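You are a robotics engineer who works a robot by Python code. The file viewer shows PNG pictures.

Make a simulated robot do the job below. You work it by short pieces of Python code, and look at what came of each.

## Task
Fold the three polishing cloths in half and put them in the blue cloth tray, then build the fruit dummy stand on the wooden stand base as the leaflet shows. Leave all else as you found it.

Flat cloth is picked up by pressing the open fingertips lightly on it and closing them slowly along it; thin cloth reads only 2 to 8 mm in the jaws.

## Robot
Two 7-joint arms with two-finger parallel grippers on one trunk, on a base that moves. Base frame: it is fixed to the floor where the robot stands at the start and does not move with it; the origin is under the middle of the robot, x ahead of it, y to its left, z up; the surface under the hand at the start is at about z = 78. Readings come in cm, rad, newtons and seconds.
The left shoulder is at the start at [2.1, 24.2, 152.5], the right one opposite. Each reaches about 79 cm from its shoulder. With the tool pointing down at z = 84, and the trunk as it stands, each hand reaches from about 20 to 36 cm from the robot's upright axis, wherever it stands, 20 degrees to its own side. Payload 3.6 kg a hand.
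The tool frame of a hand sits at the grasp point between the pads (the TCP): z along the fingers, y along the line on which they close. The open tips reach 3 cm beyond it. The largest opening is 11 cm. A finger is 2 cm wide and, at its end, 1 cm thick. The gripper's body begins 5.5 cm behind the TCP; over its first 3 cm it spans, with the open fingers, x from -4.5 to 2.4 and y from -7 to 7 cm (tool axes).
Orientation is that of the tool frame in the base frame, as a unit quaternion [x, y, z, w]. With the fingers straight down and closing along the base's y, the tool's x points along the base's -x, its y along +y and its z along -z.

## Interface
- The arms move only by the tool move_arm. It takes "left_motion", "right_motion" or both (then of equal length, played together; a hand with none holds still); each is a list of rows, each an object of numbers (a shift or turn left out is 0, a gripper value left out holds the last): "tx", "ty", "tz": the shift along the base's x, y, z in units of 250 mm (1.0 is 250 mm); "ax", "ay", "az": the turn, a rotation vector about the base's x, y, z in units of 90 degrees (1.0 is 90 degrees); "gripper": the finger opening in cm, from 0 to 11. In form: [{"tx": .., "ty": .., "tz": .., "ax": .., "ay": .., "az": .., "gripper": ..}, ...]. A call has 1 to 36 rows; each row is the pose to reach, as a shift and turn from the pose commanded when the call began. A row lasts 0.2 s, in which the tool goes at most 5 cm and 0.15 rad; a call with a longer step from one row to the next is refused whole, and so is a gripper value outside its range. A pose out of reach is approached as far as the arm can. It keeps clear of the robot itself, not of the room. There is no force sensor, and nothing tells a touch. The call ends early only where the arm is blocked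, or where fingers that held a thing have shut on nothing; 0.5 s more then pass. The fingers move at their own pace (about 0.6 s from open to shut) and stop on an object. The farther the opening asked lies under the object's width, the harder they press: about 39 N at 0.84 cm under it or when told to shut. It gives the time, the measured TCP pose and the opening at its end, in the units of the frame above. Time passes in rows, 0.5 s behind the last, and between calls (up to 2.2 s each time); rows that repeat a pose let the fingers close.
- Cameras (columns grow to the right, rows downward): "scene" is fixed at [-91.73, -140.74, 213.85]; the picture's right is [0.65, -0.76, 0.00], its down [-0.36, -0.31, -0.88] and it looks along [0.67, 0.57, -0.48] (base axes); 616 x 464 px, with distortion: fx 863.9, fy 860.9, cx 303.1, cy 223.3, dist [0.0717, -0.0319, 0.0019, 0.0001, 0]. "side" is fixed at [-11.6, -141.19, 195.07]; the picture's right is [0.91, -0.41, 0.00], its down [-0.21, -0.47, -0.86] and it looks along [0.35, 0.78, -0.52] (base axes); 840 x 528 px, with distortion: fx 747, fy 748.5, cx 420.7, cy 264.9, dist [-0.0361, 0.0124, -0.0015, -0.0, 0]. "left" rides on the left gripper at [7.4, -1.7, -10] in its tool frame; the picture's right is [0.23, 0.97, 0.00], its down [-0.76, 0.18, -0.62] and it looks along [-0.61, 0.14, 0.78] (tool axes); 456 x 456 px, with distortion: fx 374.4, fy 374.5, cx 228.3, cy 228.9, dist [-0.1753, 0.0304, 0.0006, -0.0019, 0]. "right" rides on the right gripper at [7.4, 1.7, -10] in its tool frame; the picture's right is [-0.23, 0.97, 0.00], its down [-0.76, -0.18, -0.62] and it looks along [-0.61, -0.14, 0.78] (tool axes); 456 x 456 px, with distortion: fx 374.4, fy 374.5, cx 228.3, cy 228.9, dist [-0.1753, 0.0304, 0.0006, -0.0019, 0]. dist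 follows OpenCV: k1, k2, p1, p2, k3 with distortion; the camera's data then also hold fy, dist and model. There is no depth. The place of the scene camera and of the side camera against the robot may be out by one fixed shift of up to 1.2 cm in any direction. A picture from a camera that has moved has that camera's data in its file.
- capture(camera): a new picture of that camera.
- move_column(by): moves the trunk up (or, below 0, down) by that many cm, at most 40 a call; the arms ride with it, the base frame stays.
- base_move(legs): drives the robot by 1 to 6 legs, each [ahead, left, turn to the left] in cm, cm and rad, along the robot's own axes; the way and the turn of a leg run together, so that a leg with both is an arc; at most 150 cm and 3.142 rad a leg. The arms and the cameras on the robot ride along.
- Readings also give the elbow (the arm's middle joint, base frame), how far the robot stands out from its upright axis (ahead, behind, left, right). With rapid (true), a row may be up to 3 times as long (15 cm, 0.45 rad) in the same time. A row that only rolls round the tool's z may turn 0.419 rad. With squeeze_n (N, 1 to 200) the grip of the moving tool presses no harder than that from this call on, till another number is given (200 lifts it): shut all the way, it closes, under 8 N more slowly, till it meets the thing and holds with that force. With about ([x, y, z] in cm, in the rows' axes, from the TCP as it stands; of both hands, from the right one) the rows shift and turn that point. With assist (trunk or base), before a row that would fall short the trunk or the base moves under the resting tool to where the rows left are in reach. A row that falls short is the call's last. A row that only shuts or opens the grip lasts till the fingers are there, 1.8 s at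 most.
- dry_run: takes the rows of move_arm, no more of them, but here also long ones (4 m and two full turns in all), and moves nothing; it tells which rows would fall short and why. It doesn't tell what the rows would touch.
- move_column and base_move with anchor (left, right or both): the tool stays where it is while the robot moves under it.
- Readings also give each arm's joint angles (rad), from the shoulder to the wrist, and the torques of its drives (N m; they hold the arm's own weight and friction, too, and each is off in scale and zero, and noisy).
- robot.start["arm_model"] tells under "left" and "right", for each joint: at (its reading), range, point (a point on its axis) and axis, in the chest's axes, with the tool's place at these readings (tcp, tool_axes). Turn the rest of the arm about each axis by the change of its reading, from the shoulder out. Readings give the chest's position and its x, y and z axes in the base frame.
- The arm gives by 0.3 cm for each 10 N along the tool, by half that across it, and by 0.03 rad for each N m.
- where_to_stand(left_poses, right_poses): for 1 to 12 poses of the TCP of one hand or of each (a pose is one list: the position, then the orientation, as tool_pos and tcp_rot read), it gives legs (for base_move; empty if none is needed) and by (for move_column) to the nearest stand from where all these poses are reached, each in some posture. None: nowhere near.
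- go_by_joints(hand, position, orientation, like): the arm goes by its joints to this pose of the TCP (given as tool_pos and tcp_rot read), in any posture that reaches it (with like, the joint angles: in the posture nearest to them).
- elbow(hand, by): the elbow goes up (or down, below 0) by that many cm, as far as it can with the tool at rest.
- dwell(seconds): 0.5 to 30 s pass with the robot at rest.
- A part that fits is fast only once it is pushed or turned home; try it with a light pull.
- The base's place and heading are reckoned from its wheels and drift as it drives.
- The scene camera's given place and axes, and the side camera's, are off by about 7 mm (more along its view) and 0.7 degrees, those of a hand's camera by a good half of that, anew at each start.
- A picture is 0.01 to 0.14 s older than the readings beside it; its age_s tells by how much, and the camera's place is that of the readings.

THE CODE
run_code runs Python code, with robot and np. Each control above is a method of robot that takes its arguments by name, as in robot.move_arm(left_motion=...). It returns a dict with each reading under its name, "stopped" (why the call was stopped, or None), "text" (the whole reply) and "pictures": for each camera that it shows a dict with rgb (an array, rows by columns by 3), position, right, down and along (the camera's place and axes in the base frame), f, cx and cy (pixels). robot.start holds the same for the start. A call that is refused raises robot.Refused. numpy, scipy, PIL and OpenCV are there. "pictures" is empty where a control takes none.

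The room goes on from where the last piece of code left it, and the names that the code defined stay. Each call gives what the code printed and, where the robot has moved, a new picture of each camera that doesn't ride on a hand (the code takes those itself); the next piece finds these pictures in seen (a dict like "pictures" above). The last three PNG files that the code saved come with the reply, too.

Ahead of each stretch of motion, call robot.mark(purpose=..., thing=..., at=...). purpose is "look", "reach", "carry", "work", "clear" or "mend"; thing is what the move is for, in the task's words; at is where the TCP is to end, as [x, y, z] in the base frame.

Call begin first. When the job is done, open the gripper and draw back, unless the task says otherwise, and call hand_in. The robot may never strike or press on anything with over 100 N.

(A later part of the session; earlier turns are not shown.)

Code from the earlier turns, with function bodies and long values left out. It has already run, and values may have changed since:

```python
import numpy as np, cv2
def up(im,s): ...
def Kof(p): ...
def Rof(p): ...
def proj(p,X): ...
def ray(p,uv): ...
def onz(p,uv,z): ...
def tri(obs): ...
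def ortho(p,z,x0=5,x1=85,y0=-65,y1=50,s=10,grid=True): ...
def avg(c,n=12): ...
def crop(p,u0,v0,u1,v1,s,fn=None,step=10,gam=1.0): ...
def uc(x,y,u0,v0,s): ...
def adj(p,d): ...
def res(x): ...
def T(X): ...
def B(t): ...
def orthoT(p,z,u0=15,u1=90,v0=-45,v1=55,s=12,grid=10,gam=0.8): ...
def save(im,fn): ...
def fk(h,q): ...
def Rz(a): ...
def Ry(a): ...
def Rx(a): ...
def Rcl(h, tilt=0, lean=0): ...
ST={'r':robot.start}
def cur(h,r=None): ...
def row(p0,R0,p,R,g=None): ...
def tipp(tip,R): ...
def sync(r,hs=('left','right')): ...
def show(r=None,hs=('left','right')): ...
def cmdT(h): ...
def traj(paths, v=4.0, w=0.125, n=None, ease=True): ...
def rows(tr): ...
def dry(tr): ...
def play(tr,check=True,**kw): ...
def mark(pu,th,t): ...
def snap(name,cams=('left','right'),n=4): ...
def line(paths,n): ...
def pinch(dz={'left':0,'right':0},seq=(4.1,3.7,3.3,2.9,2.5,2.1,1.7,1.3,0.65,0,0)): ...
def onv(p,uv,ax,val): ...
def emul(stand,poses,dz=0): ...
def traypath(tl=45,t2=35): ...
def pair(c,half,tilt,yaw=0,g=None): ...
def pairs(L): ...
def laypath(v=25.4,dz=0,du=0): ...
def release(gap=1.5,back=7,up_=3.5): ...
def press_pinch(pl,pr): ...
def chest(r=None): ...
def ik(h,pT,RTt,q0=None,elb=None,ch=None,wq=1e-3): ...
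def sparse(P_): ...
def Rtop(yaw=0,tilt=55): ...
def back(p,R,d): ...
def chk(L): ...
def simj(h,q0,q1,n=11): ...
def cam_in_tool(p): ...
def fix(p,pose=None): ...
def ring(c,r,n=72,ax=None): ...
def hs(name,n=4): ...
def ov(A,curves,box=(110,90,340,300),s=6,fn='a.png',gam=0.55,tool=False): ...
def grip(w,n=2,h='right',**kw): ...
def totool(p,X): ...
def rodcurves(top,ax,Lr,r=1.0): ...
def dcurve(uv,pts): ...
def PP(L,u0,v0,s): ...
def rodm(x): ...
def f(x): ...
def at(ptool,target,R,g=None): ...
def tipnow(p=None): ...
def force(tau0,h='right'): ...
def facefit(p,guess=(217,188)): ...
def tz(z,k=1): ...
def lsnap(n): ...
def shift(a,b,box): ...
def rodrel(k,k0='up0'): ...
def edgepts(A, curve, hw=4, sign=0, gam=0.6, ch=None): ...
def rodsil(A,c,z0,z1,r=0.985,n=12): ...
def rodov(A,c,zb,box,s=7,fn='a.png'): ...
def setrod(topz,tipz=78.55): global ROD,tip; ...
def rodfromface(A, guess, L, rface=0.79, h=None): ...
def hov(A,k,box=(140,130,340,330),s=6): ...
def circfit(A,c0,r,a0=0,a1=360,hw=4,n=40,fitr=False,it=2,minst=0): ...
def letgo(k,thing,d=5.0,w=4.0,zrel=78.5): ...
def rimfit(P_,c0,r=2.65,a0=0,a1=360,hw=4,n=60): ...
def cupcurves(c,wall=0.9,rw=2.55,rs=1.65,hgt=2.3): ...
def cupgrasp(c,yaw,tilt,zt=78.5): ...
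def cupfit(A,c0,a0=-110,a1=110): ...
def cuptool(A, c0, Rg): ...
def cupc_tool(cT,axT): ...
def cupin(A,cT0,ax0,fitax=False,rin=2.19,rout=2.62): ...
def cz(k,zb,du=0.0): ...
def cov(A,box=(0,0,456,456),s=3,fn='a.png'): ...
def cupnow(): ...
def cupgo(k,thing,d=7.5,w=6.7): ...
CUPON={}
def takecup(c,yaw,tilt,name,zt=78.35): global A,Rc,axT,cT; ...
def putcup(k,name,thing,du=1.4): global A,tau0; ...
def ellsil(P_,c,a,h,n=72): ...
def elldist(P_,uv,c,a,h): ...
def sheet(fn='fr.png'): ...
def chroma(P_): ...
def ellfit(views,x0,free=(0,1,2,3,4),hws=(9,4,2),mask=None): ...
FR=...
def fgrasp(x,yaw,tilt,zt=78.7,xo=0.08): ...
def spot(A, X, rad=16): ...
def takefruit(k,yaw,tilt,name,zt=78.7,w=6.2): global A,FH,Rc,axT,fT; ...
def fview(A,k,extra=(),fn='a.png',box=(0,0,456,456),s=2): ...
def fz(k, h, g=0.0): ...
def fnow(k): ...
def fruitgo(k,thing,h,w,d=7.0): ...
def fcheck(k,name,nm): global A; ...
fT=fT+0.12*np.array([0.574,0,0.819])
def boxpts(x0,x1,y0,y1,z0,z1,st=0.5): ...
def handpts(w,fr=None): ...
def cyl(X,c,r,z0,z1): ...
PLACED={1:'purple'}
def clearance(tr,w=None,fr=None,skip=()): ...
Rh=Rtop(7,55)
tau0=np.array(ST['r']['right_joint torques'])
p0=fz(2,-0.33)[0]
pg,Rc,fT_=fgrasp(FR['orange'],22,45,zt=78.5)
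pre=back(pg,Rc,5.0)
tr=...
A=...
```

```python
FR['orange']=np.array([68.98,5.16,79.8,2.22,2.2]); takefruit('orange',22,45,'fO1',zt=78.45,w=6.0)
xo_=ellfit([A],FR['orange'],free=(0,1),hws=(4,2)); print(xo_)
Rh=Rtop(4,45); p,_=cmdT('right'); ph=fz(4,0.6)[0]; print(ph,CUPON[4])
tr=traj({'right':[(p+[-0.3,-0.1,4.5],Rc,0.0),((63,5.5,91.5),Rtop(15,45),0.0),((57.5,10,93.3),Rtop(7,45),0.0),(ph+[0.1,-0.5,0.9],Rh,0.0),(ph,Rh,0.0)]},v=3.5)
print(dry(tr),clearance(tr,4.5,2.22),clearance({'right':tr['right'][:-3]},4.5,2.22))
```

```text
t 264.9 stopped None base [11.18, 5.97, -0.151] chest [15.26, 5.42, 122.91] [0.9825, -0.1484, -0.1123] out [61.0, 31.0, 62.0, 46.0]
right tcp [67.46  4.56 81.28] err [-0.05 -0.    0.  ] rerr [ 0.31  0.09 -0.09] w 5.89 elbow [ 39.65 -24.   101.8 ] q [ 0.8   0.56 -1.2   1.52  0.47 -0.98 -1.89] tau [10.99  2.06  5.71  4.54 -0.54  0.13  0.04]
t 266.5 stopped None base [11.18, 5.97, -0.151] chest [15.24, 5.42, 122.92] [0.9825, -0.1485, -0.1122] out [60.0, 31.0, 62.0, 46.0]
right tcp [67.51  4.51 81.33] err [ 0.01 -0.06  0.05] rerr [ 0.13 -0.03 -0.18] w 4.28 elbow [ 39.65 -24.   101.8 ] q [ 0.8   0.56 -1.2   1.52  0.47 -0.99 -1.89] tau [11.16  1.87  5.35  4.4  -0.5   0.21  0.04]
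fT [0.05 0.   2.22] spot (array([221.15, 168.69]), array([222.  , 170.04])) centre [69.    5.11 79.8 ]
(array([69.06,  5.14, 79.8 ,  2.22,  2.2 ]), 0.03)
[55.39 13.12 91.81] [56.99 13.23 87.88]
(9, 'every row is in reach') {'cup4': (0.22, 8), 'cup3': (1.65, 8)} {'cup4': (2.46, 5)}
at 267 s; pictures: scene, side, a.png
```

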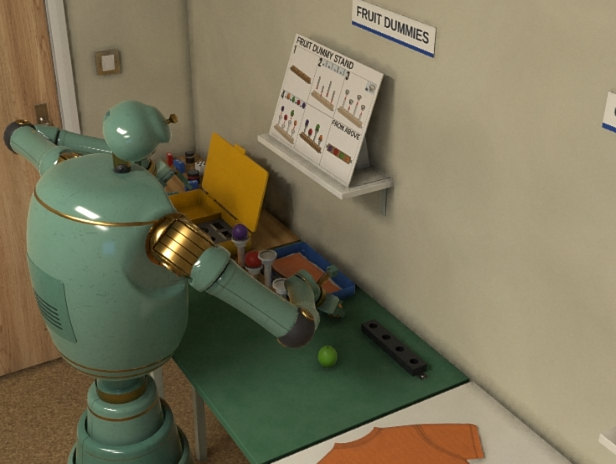

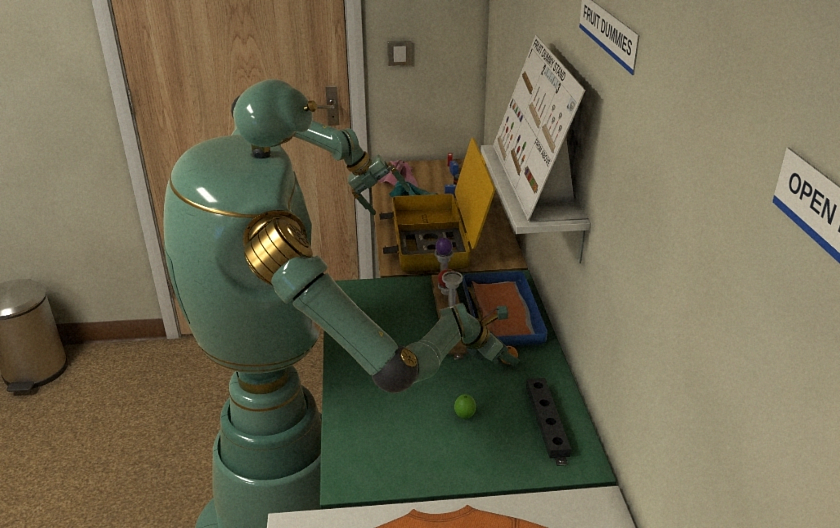

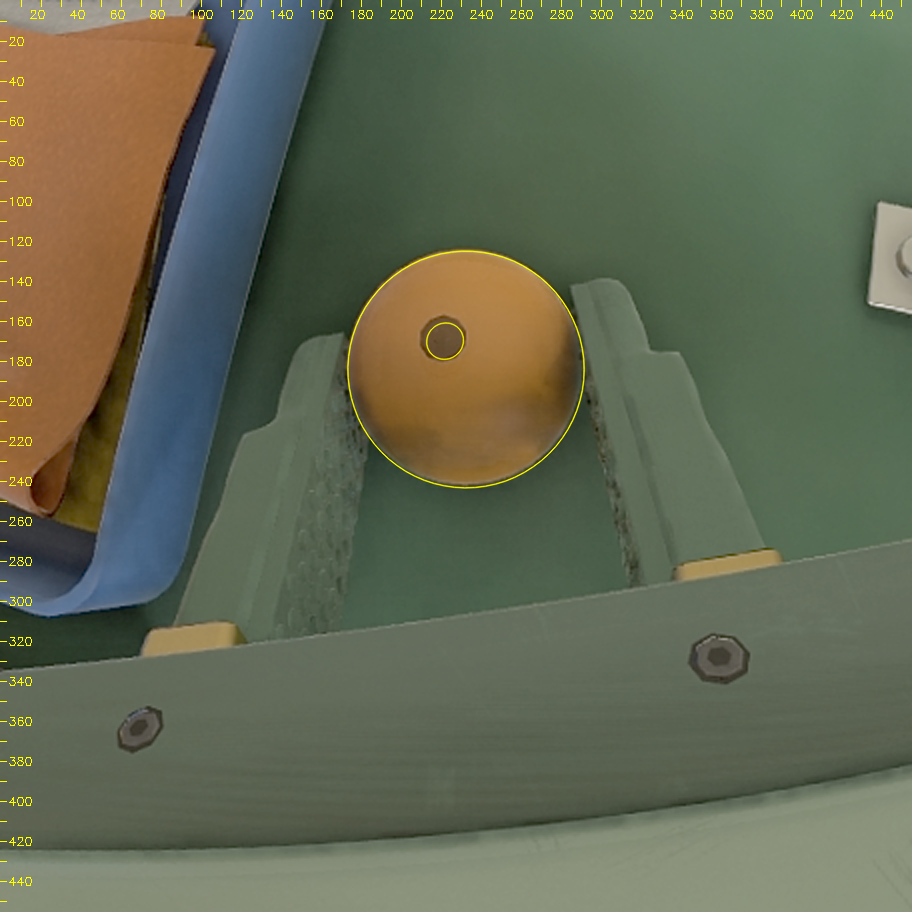

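```python
fT=fT+0.04*np.array([0.707,0,0.707]); CUPON[4]=np.array([57.02,13.16,87.88]); ph=fz(4,0.6)[0]
tr=traj({'right':[(p+[-0.3,-0.1,4.5],Rc,0.0),((63,5.5,91.5),Rtop(15,45),0.0),((57.5,10,93.3),Rtop(7,45),0.0),(ph+[0.1,-0.5,0.9],Rh,0.0),(ph,Rh,0.0)]},v=3.2)
mark('carry','orange fruit dummy',fz(4,-0.3)[0])
if play(tr):
    A=hs('fO2'); im=fview(A,'orange',cupcurves(CUPON[4])[:2],box=(110,90,370,330),s=4)
```

```text
t 268.9 stopped None base [11.18, 5.96, -0.151] chest [15.26, 5.42, 122.91] [0.9825, -0.1485, -0.1124] out [50.0, 31.0, 62.0, 36.0]
right tcp [55.35 12.98 91.84] err [-0.03 -0.07  0.03] rerr [-0.13  0.02  0.07] w 4.28 elbow [ 37.48 -15.42  97.61] q [ 0.69  0.26 -1.13  1.95  0.61 -2.11 -1.21] tau [ 9.48 -2.02  4.13  5.33 -0.83 -0.15  0.  ]
fT [0.08 0.   2.25] spot (array([221.13, 168.88]), array([221.81, 168.86])) centre [56.99 13.09 90.31]
at 269 s; pictures: scene, side, a.png
```

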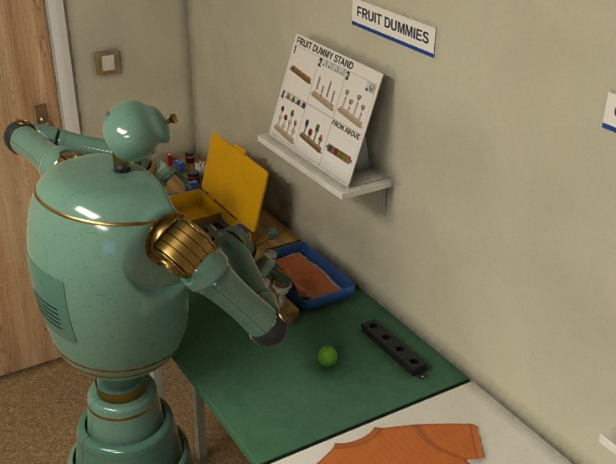

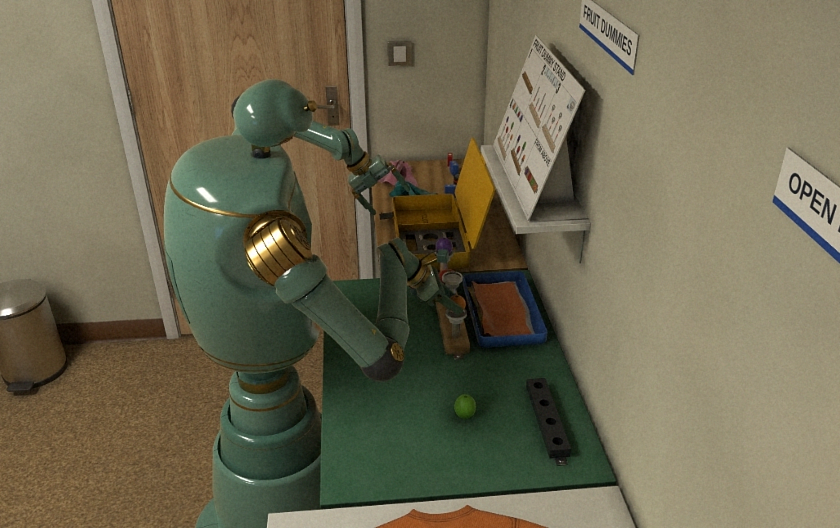

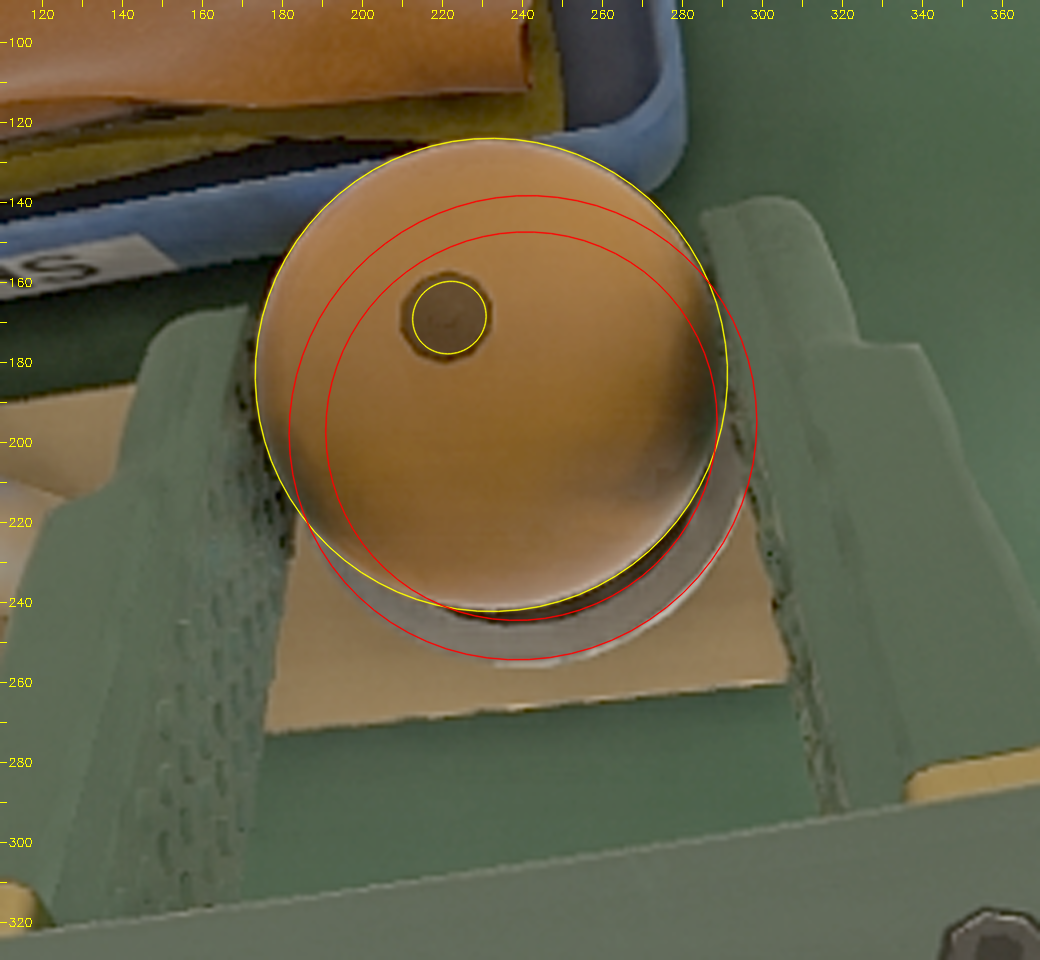

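```python
CUPON[4]=np.array([57.0,13.2,87.88]); tau0=np.array(ST['r']['right_joint torques'])
play({'right':[fz(4,h) for h in (0.35,0.05,-0.2,-0.36,-0.47)]},check=False); n_=fnow(4); print(n_,force(tau0))
A=hs('fO3'); im=fview(A,'orange',cupcurves(CUPON[4])[:2],box=(110,90,370,330),s=3,fn='b.png')
if -0.43<n_[2]<-0.15:
    fruitgo(4,'orange fruit dummy',n_[2]-0.01,5.6,d=7.5)
    fcheck(4,'fOdone','orange'); PLACED[4]='orange'
```

```text
t 270.0 stopped None base [11.18, 5.97, -0.151] chest [15.25, 5.44, 122.92] [0.9825, -0.1485, -0.1122] out [50.0, 31.0, 62.0, 36.0]
right tcp [55.35 13.1  90.84] err [-0.01  0.01  0.1 ] rerr [-0.   -0.06  0.12] w 4.28 elbow [ 37.44 -15.69  97.61] q [ 0.69  0.26 -1.15  1.93  0.59 -2.07 -1.21] tau [ 8.61 -1.82  3.92  5.2  -0.71 -0.1   0.03]
[-0.    0.02 -0.37] [-1.17 -0.74 -0.78]
fT [0.08 0.   2.25] spot (array([221.19, 168.99]), array([221.81, 168.86])) centre [57.   13.22 89.31]
t 272.8 stopped None base [11.18, 5.97, -0.151] chest [15.26, 5.43, 122.91] [0.9825, -0.1484, -0.1123] out [48.0, 31.0, 62.0, 34.0]
right tcp [49.99 12.69 96.14] err [-0.08 -0.03  0.  ] rerr [ 0.19 -0.02 -0.05] w 5.56 elbow [ 33.39 -13.02  94.89] q [ 0.54  0.15 -1.04  2.16  0.67 -2.46 -1.16] tau [ 7.09 -3.97  2.7   5.   -0.7  -0.28  0.04]
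orange at [56.95 13.27 89.33] cup [57.   13.2  87.88] 0.027 spot (array([223.11,  92.85]), array([222.62,  93.26]))
at 273 s; pictures: scene, side, b.png, a.png
```

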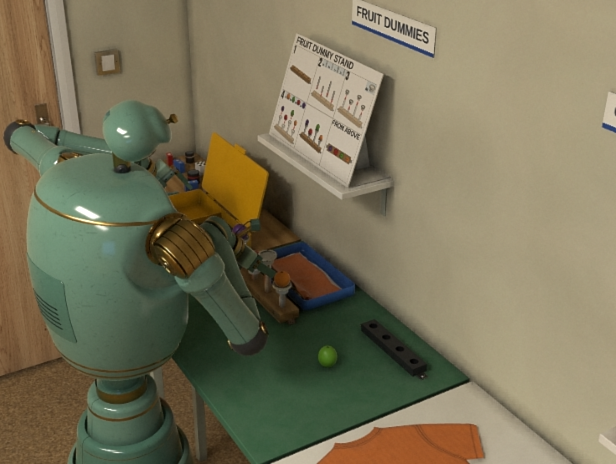

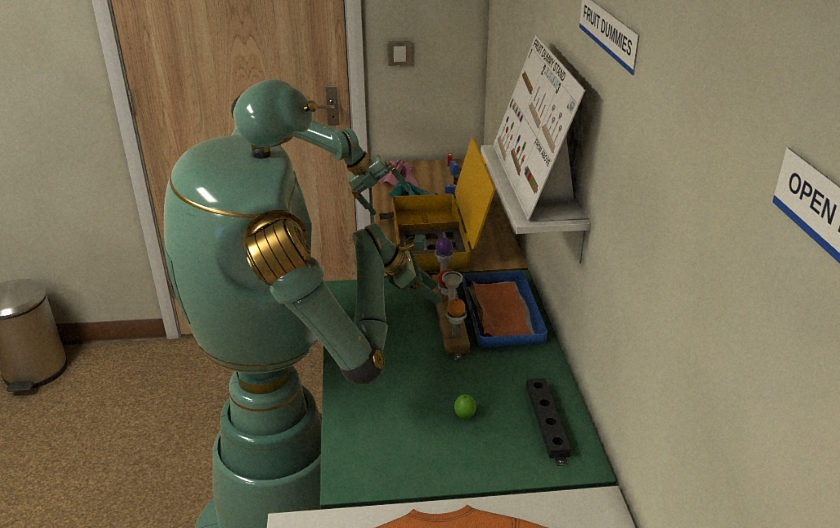

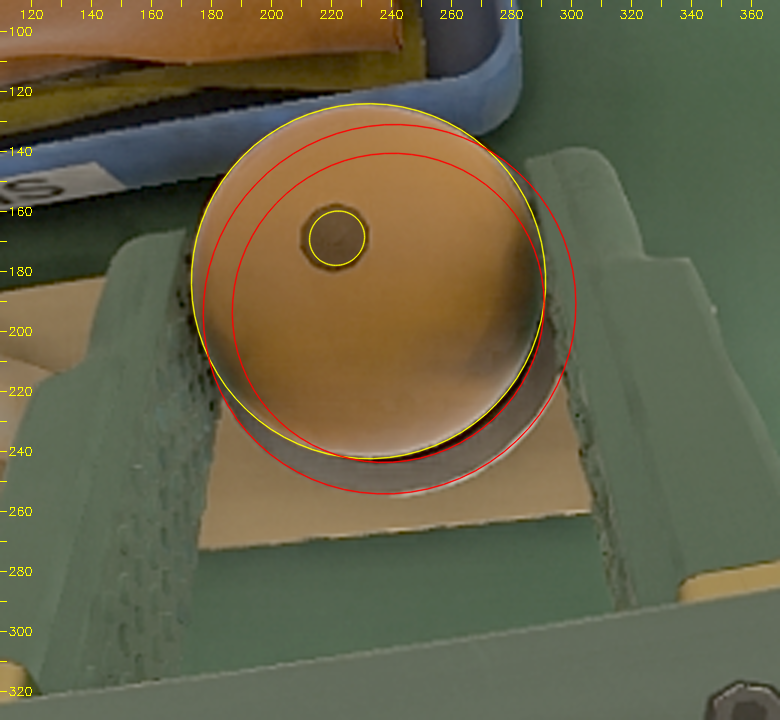

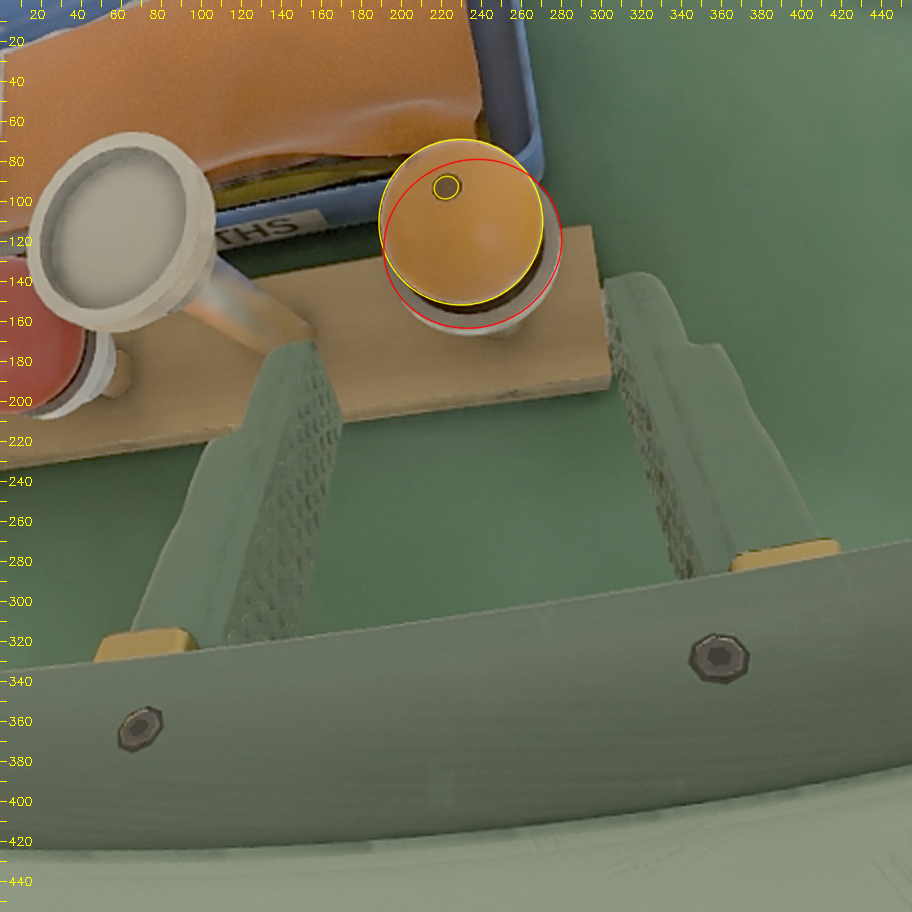

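```python
LOOSE=['green']
pg,Rc,fT_=fgrasp(FR['green'],0,44,zt=78.8); pre=back(pg,Rc,5.5); print(pg,fT_,pre)
tr=traj({'right':[((50.3,4,93),Rtop(3,45),6.2),((50.4,-7,87.8),Rtop(1,44),6.4),(pre,Rc,6.4)]},v=4.2)
cl=clearance(tr); print(cl)
mark('reach','green fruit dummy',pg)
if min([v[0] for v in cl.values()]+[9])>0.9 and play(tr):
    A=hs('fG0'); x,e=ellfit([A],FR['green'],free=(0,1,3,4),hws=(7,3,2)); print(x,e,spot(A,x[:3]+[0,0,x[4]]))
    im=ov(A,[(ellsil(A,x[:3],x[3],x[4]),(255,255,0)),(ring(x[:3]+[0,0,x[4]],0.3),(255,255,0))],box=(0,0,456,456),s=2)
```

```text
[ 54.18 -12.7   81.65] [0.08 0.   1.68] [ 50.36 -12.7   85.61]
{'orange': (3.48, 2), 'green': (1.92, 7)}
t 275.4 stopped None base [11.18, 5.97, -0.151] chest [15.24, 5.41, 122.91] [0.9825, -0.1484, -0.1122] out [48.0, 31.0, 62.0, 58.0]
right tcp [ 50.27 -12.69  85.57] err [-0.08  0.01 -0.04] rerr [-0.08 -0.05  0.27] w 6.38 elbow [ 28.62 -39.06 107.68] q [ 0.35  1.12 -1.1   2.31  0.31 -1.48 -1.17] tau [ 4.75  6.66  4.18  4.73 -0.75 -0.22 -0.01]
[ 55.48 -12.93  80.5    2.36   3.24] 0.017 (array([225.17, 101.66]), array([225.47,  98.59]))
at 275 s; pictures: scene, side, a.png
```

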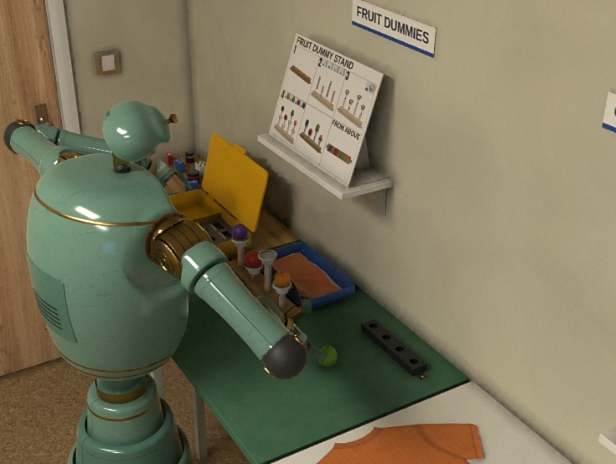

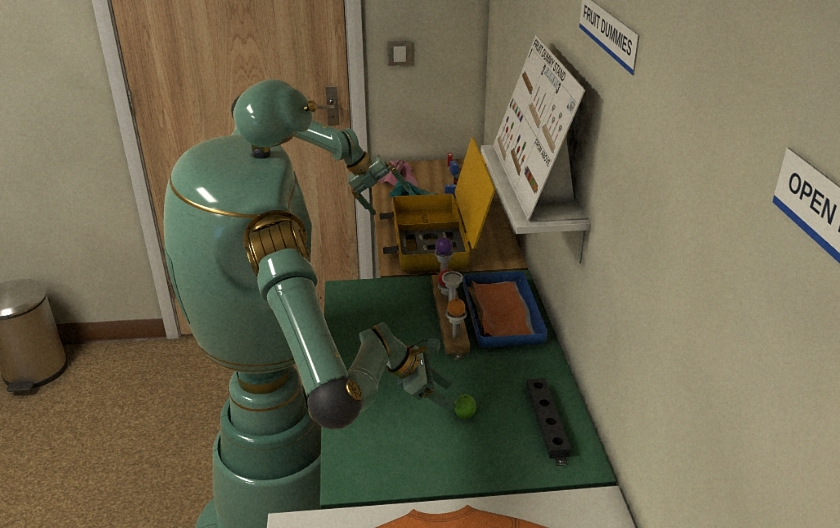

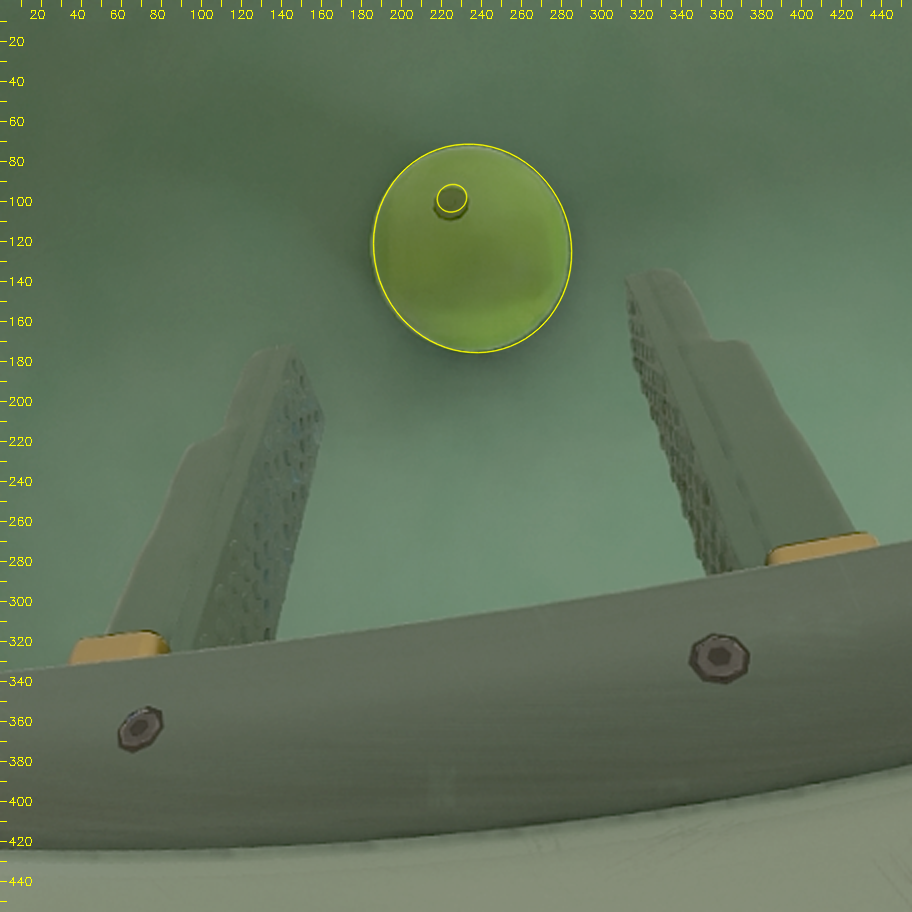

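```python
FR['green']=np.array([55.48,-12.92,80.5,2.35,2.95]); takefruit('green',0,44,'fG1',zt=78.8,w=6.3)
print(ellfit([A],FR['green'],free=(0,1),hws=(4,2)))
LOOSE=[]; CUPON[3]=np.array([57.06,21.56,92.88])
Rh=Rtop(6,44); p,_=cmdT('right'); ph=fz(3,0.6)[0]; print(ph)
tr=traj({'right':[(p+[0.5,0.7,4.0],Rc,0.0),((56.5,-3,93),Rtop(2,44),0.0),((56,8,98.3),Rtop(4,44),0.0),((55.8,17.5,98.9),Rh,0.0),(ph+[0,-0.5,0.9],Rh,0.0),(ph,Rh,0.0)]},v=3.6)
print(dry(tr),clearance(tr,4.7,np.array([2.35,2.35,2.35]),skip=(3,)),clearance({'right':tr['right'][:-2]},4.7,2.6))
```

```text
t 276.6 stopped None base [11.18, 5.97, -0.151] chest [15.25, 5.42, 122.91] [0.9825, -0.1485, -0.1123] out [48.0, 31.0, 62.0, 57.0]
right tcp [ 54.23 -12.9   81.63] err [-0.02  0.02 -0.02] rerr [-0.08 -0.05  0.27] w 6.38 elbow [ 29.77 -37.53 105.8 ] q [ 0.41  1.04 -1.11  2.09  0.26 -1.31 -1.25] tau [ 5.95  7.02  4.65  4.65 -0.73 -0.19  0.  ]
t 278.5 stopped None base [11.18, 5.97, -0.151] chest [15.25, 5.41, 122.92] [0.9825, -0.1484, -0.1123] out [48.0, 31.0, 62.0, 57.0]
right tcp [ 54.15 -12.93  81.66] err [-0.11 -0.01  0.01] rerr [-0.08 -0.05  0.27] w 4.68 elbow [ 29.78 -37.5  105.89] q [ 0.41  1.04 -1.11  2.09  0.26 -1.31 -1.25] tau [ 5.14  7.15  4.32  4.64 -0.66 -0.13  0.03]
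fT [0.15 0.   1.76] spot (array([225.73, 173.12]), array([216.86, 170.08])) centre [ 55.48 -12.93  80.5 ]
(array([ 55.52, -12.89,  80.5 ,   2.35,   2.95]), 0.03)
[55.73 21.42 97.14]
(14, 'every row is in reach') {'orange': (3.78, 10)} {'orange': (3.53, 10), 'cup3': (2.28, 11)}
at 279 s; pictures: scene, side, a.png
```

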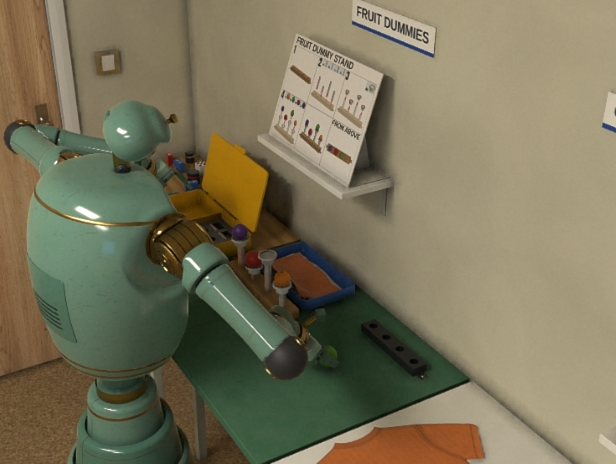

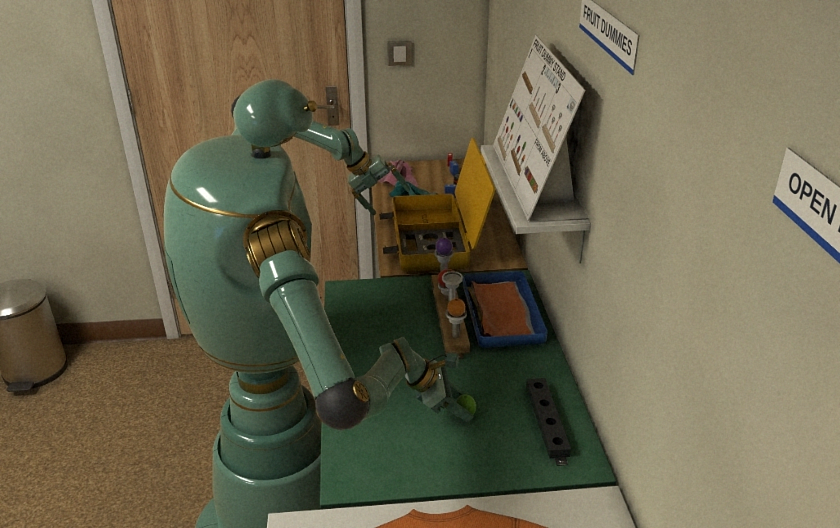

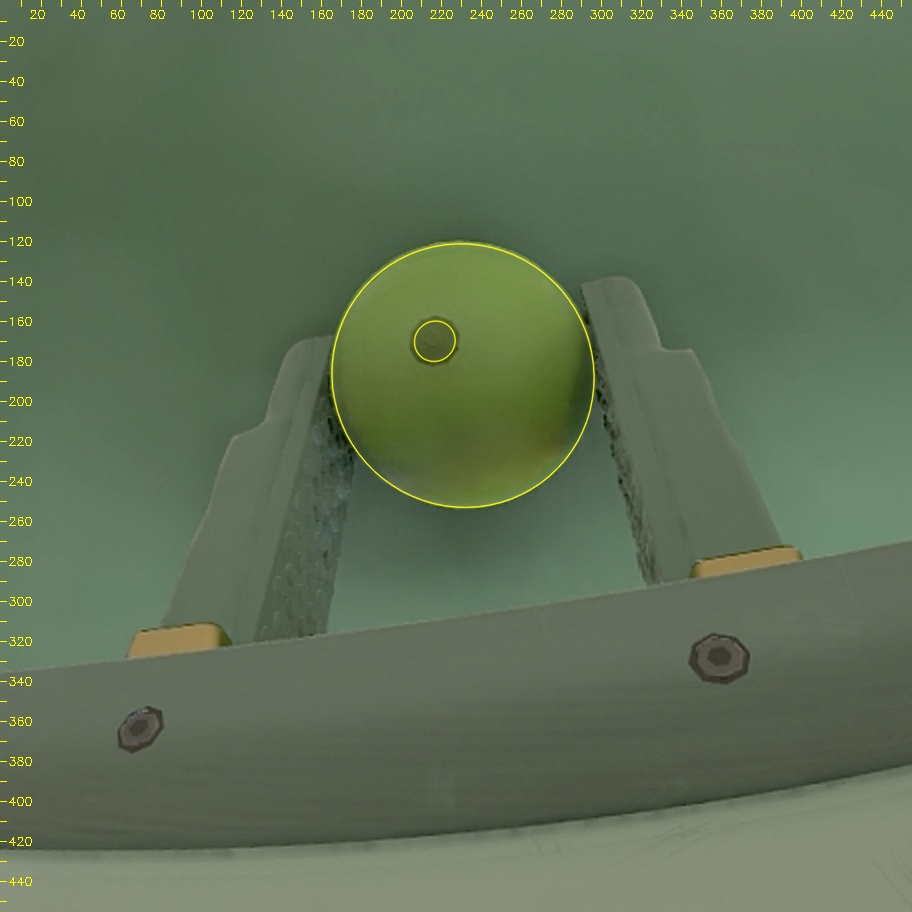

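```python
mark('carry','green fruit dummy',fz(3,-0.33)[0])
if play(tr):
    A=hs('fG2'); im=fview(A,'green',cupcurves(CUPON[3])[:2],box=(110,90,370,330),s=4)
```

```text
t 281.8 stopped None base [11.18, 5.97, -0.151] chest [15.26, 5.43, 122.91] [0.9825, -0.1485, -0.1123] out [52.0, 31.0, 62.0, 30.0]
right tcp [55.72 21.43 97.1 ] err [-0.02  0.01 -0.04] rerr [-0.23 -0.15 -0.06] w 4.68 elbow [ 40.79  -7.22 101.19] q [ 0.89  0.02 -1.17  1.76  0.81 -2.26 -1.11] tau [10.73 -4.36  4.45  5.04 -0.83 -0.26 -0.05]
fT [0.15 0.   1.76] spot (array([220.54, 175.38]), array([216.86, 170.08])) centre [57.05 21.56 95.94]
at 282 s; pictures: scene, side, a.png
```

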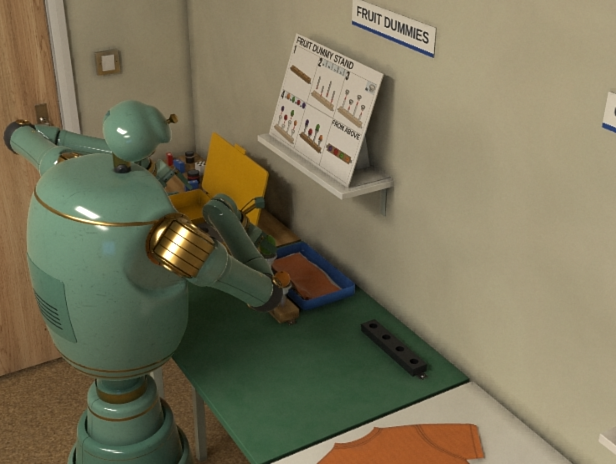

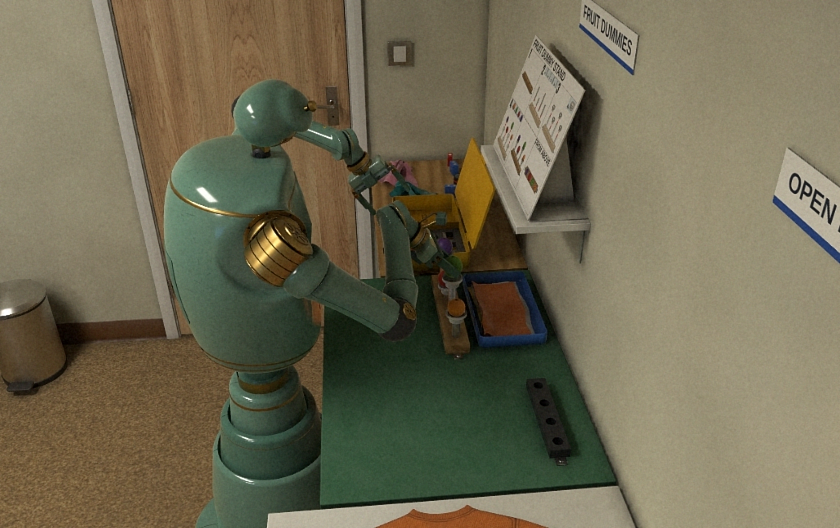

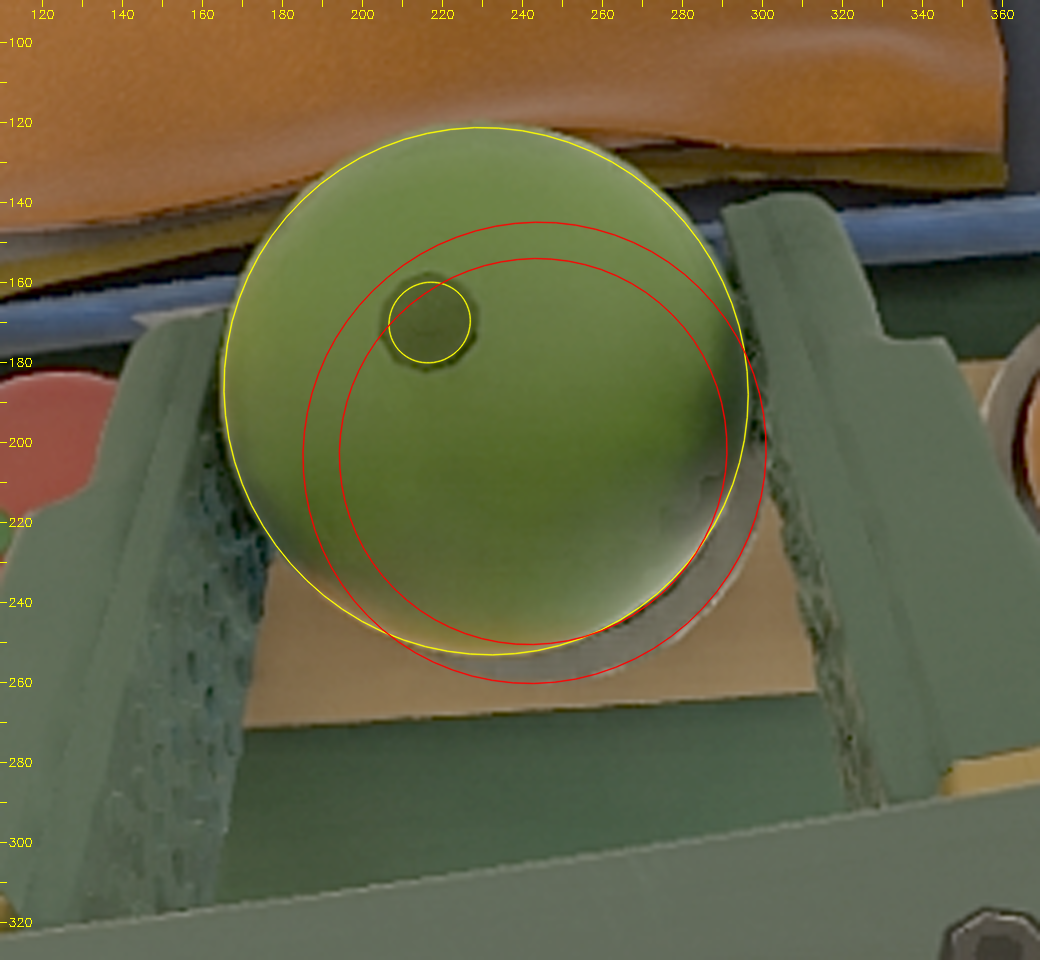

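```python
tau0=np.array(ST['r']['right_joint torques'])
play({'right':[fz(3,h) for h in (0.35,0.05,-0.2,-0.36,-0.5)]},check=False); n_=fnow(3); print(n_,force(tau0))
A=hs('fG3'); im=fview(A,'green',cupcurves(CUPON[3])[:2],box=(110,90,370,330),s=3)
p0=fz(3,n_[2]-0.01)[0]
fin=[(p0,Rh,0.0),(p0,Rh,6.2),(p0,Rh,6.2),(p0,Rh,6.2)]+[(back(p0,Rh,d),Rh,6.2) for d in (0.9,3.0,5.6)]
pe=back(p0,Rh,5.6)
fin+=[(pe+dp,Rtop(yw,tl),g) for dp,yw,tl,g in (((-2.6,-0.3,1.0),7,48,7.5),((-5.0,-0.7,1.2),9,53,9.0),((-6.6,-1.0,1.1),10,57,10.5),((-7.2,-1.1,1.0),10,59,11.0))]
fin=[(np.array(a),b,c) for a,b,c in fin]; print(fin[-1][0],dry({'right':fin}))
```

```text
t 283.1 stopped None base [11.18, 5.97, -0.151] chest [15.23, 5.44, 122.92] [0.9826, -0.1484, -0.112] out [52.0, 31.0, 62.0, 30.0]
right tcp [55.66 21.43 96.17] err [-0.07  0.01  0.13] rerr [-0.04 -0.21  0.14] w 4.68 elbow [ 40.79  -7.55 101.21] q [ 0.89  0.03 -1.19  1.75  0.79 -2.22 -1.11] tau [ 9.09 -3.52  3.89  4.17 -0.31 -0.1   0.03]
[-0.07  0.01 -0.37] [-0.2  -0.47 -3.53]
fT [0.15 0.   1.76] spot (array([220.24, 176.1 ]), array([216.86, 170.08])) centre [56.99 21.57 95.01]
[ 44.67  19.91 101.19] (11, "right hand would fall short: row 10, 11 (row 10: the arm would meet the robot's body; short by 1.0 cm and 0.052 rad; the last pose is in reach with the trunk moved by 10.0 cm; with assist the robot looks for a place from which the rows are in reach)")
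at 283 s; pictures: scene, side, a.png
```

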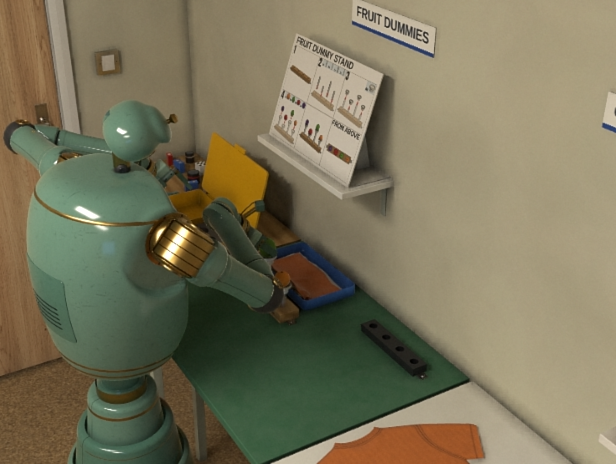

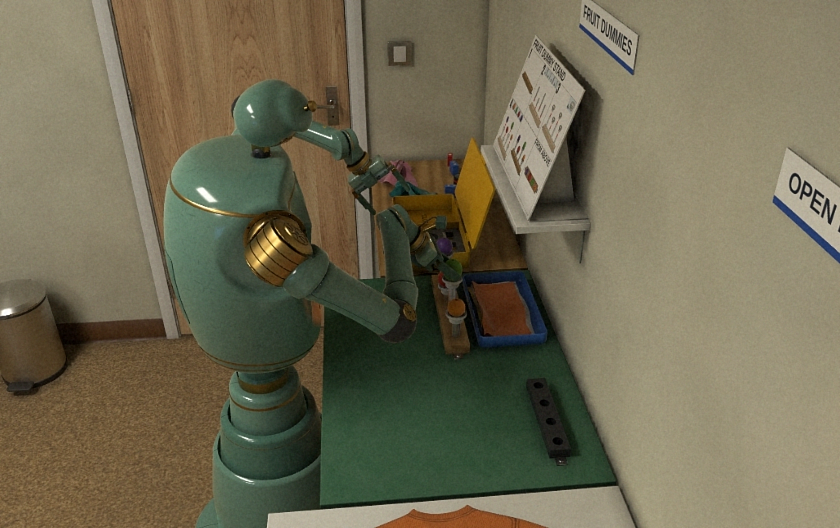

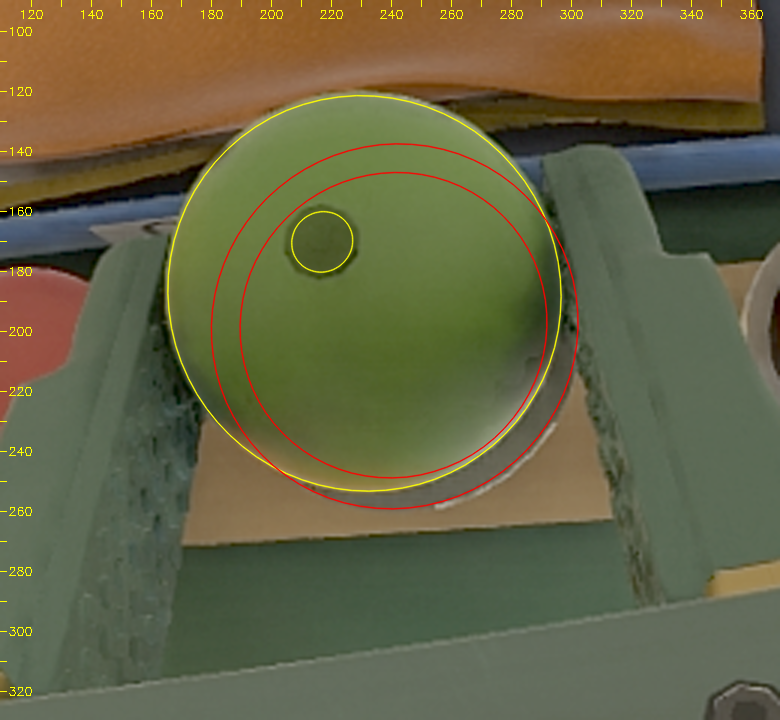

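```python
opts=[(((-2.2,-0.8,2.4),9,45,7.5),((-3.4,-2.4,4.6),14,46,9.0),((-3.9,-3.8,6.0),18,47,10.5),((-4.0,-4.3,6.5),20,47,11.0)),
      (((-2.0,-0.6,2.5),9,44,7.5),((-2.8,-1.6,5.2),14,44,9.0),((-3.0,-2.4,7.0),18,44,10.5),((-3.0,-2.6,7.6),20,44,11.0))]
for o in opts:
    f2=fin[:7]+[(pe+dp,Rtop(yw,tl),g) for dp,yw,tl,g in o]; d_=dry({'right':f2}); print(f2[-1][0],d_)
    if 'every row' in d_[1]: break
if 'every row' in d_[1]:
    mark('clear','green fruit dummy',f2[-1][0]); play({'right':f2},check=False)
    S=snap('final',('left','right','side','scene'),n=6); A=fix(S['right']); PLACED[3]='green'
    cv=[]
    for k,nm in PLACED.items():
        x=FR[nm]; c_=CUPON[k]+[0,0,x[2]-78.35]; cv+=[(ring(c_+[0,0,x[4]],0.3),(255,255,0))]
    ov(A,cv,box=(0,0,456,456),s=3)
    save(np.hstack([crop(S['side'],400,210,580,370,6,gam=0.7),crop(S['left'],150,150,342,342,5,gam=0.7)]),'b.png')
```

```text
[ 47.87  16.71 106.69] (11, 'every row is in reach')
t 286.1 stopped None base [11.18, 5.97, -0.151] chest [15.28, 5.43, 122.85] [0.9825, -0.1484, -0.1128] out [48.0, 31.0, 62.0, 30.0]
right tcp [ 47.82  16.76 106.72] err [-0.04  0.04  0.03] rerr [-0.02  0.07 -0.07] w 10.96 elbow [32.57 -4.45 96.  ] q [ 0.56 -0.13 -0.89  2.29  0.93 -2.8  -1.36] tau [ 6.79 -5.8   1.83  3.73 -0.34 -0.2  -0.02]
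at 286 s; pictures: scene, side, a.png
```

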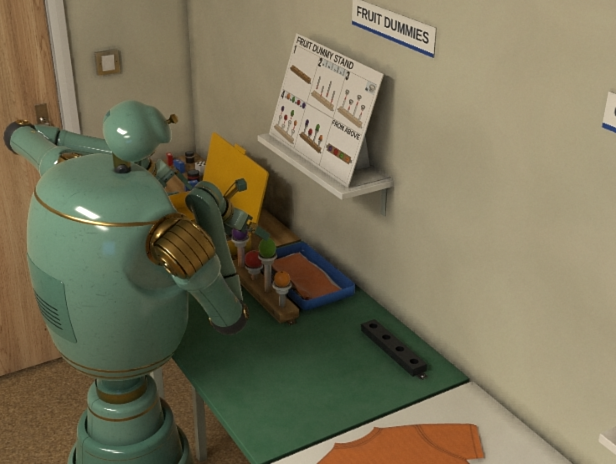

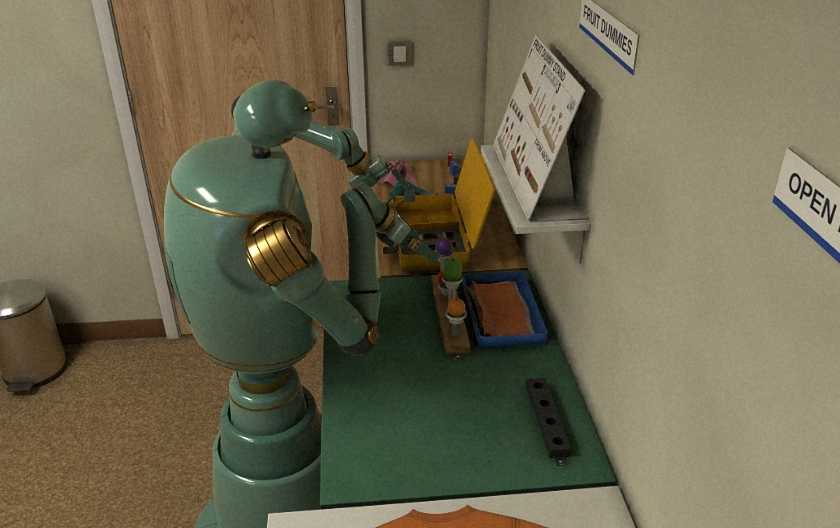

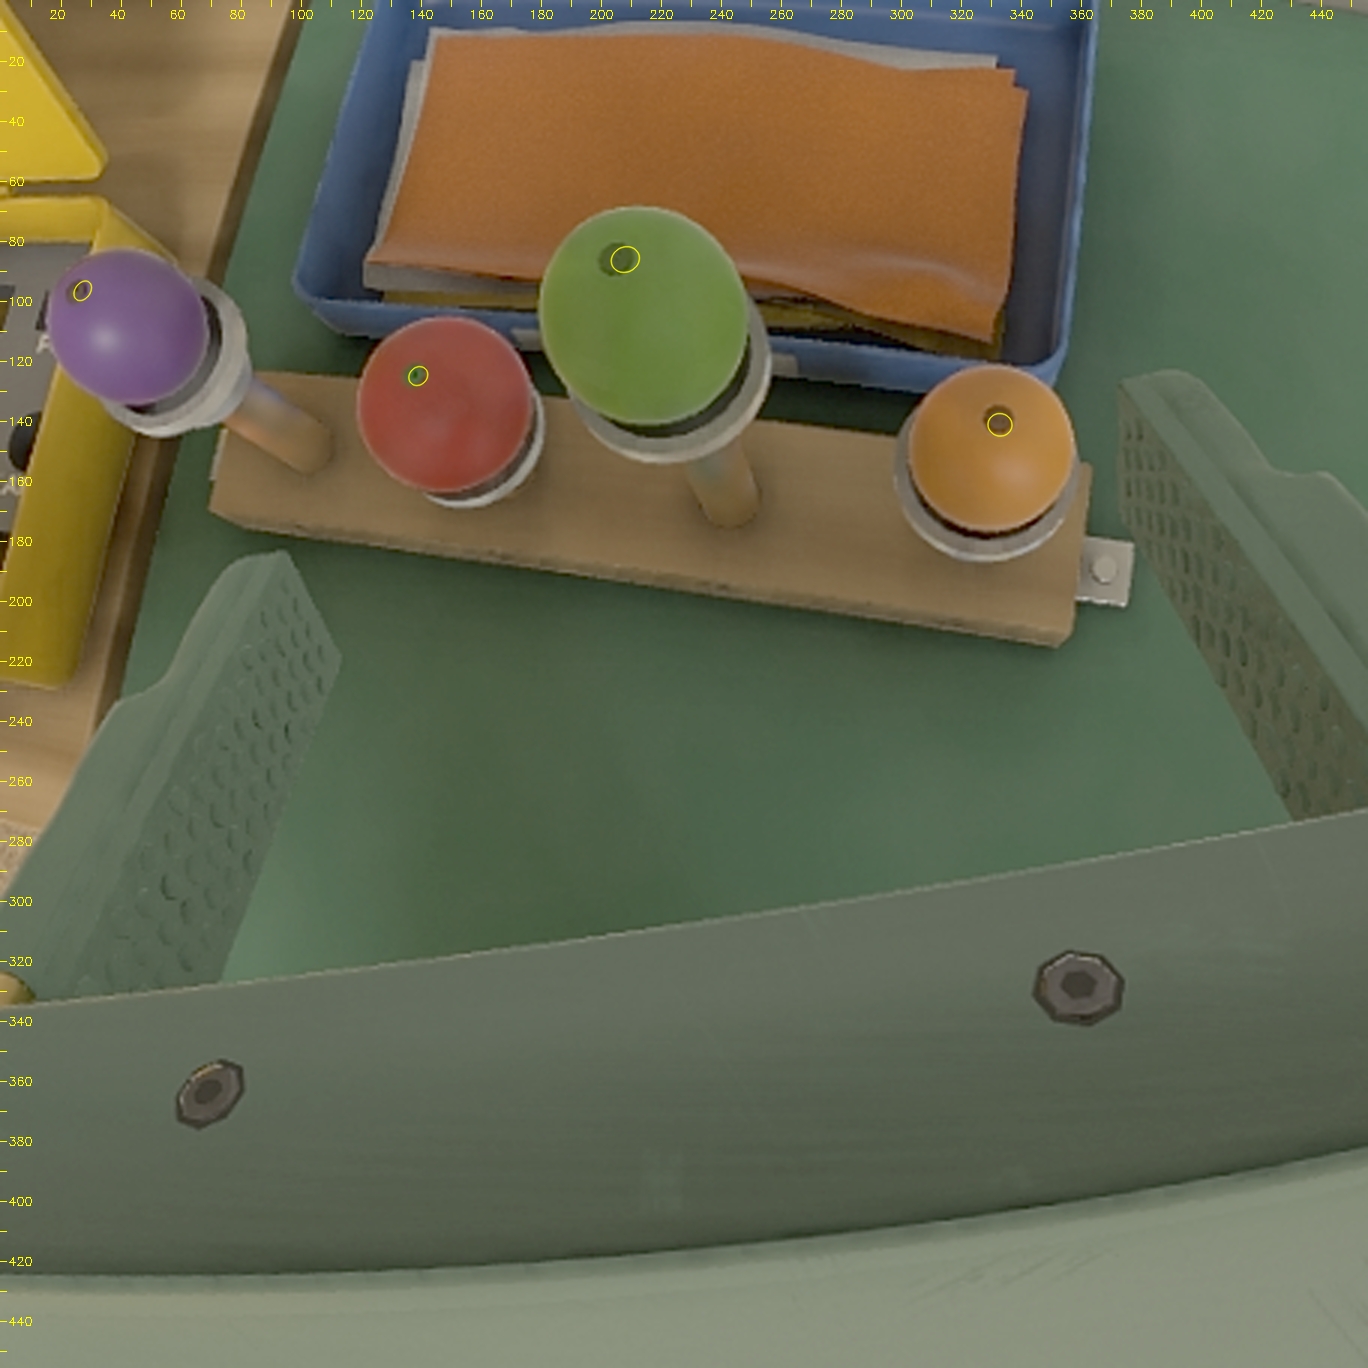

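```python
A2=hs('final2',6)
for nm,box in (('green',(175,65,260,155)),('purple',(12,80,85,148)),('red',(115,102,185,170)),('orange',(295,118,365,190))): print(nm,np.round(shift(A['rgb'],A2['rgb'],box)*100))
s0=robot.start['pictures']; sd=avg('side',6)['rgb']; sc=avg('scene',6)['rgb']
save(np.vstack([np.hstack([s0['side']['rgb'],sd]),np.pad(np.hstack([s0['scene']['rgb'],sc]),((0,0),(0,1680-1232),(0,0)))]),'cmp.png')
save(np.hstack([crop(sd,400,210,580,370,6,gam=0.7),crop(sc,210,195,370,355,6,gam=0.7)]),'zoom.png')
```

```text
green [0. 0.]
purple [-1. -0.]
red [-0. -1.]
orange [-0.  0.]
at 286 s; pictures: cmp.png
```

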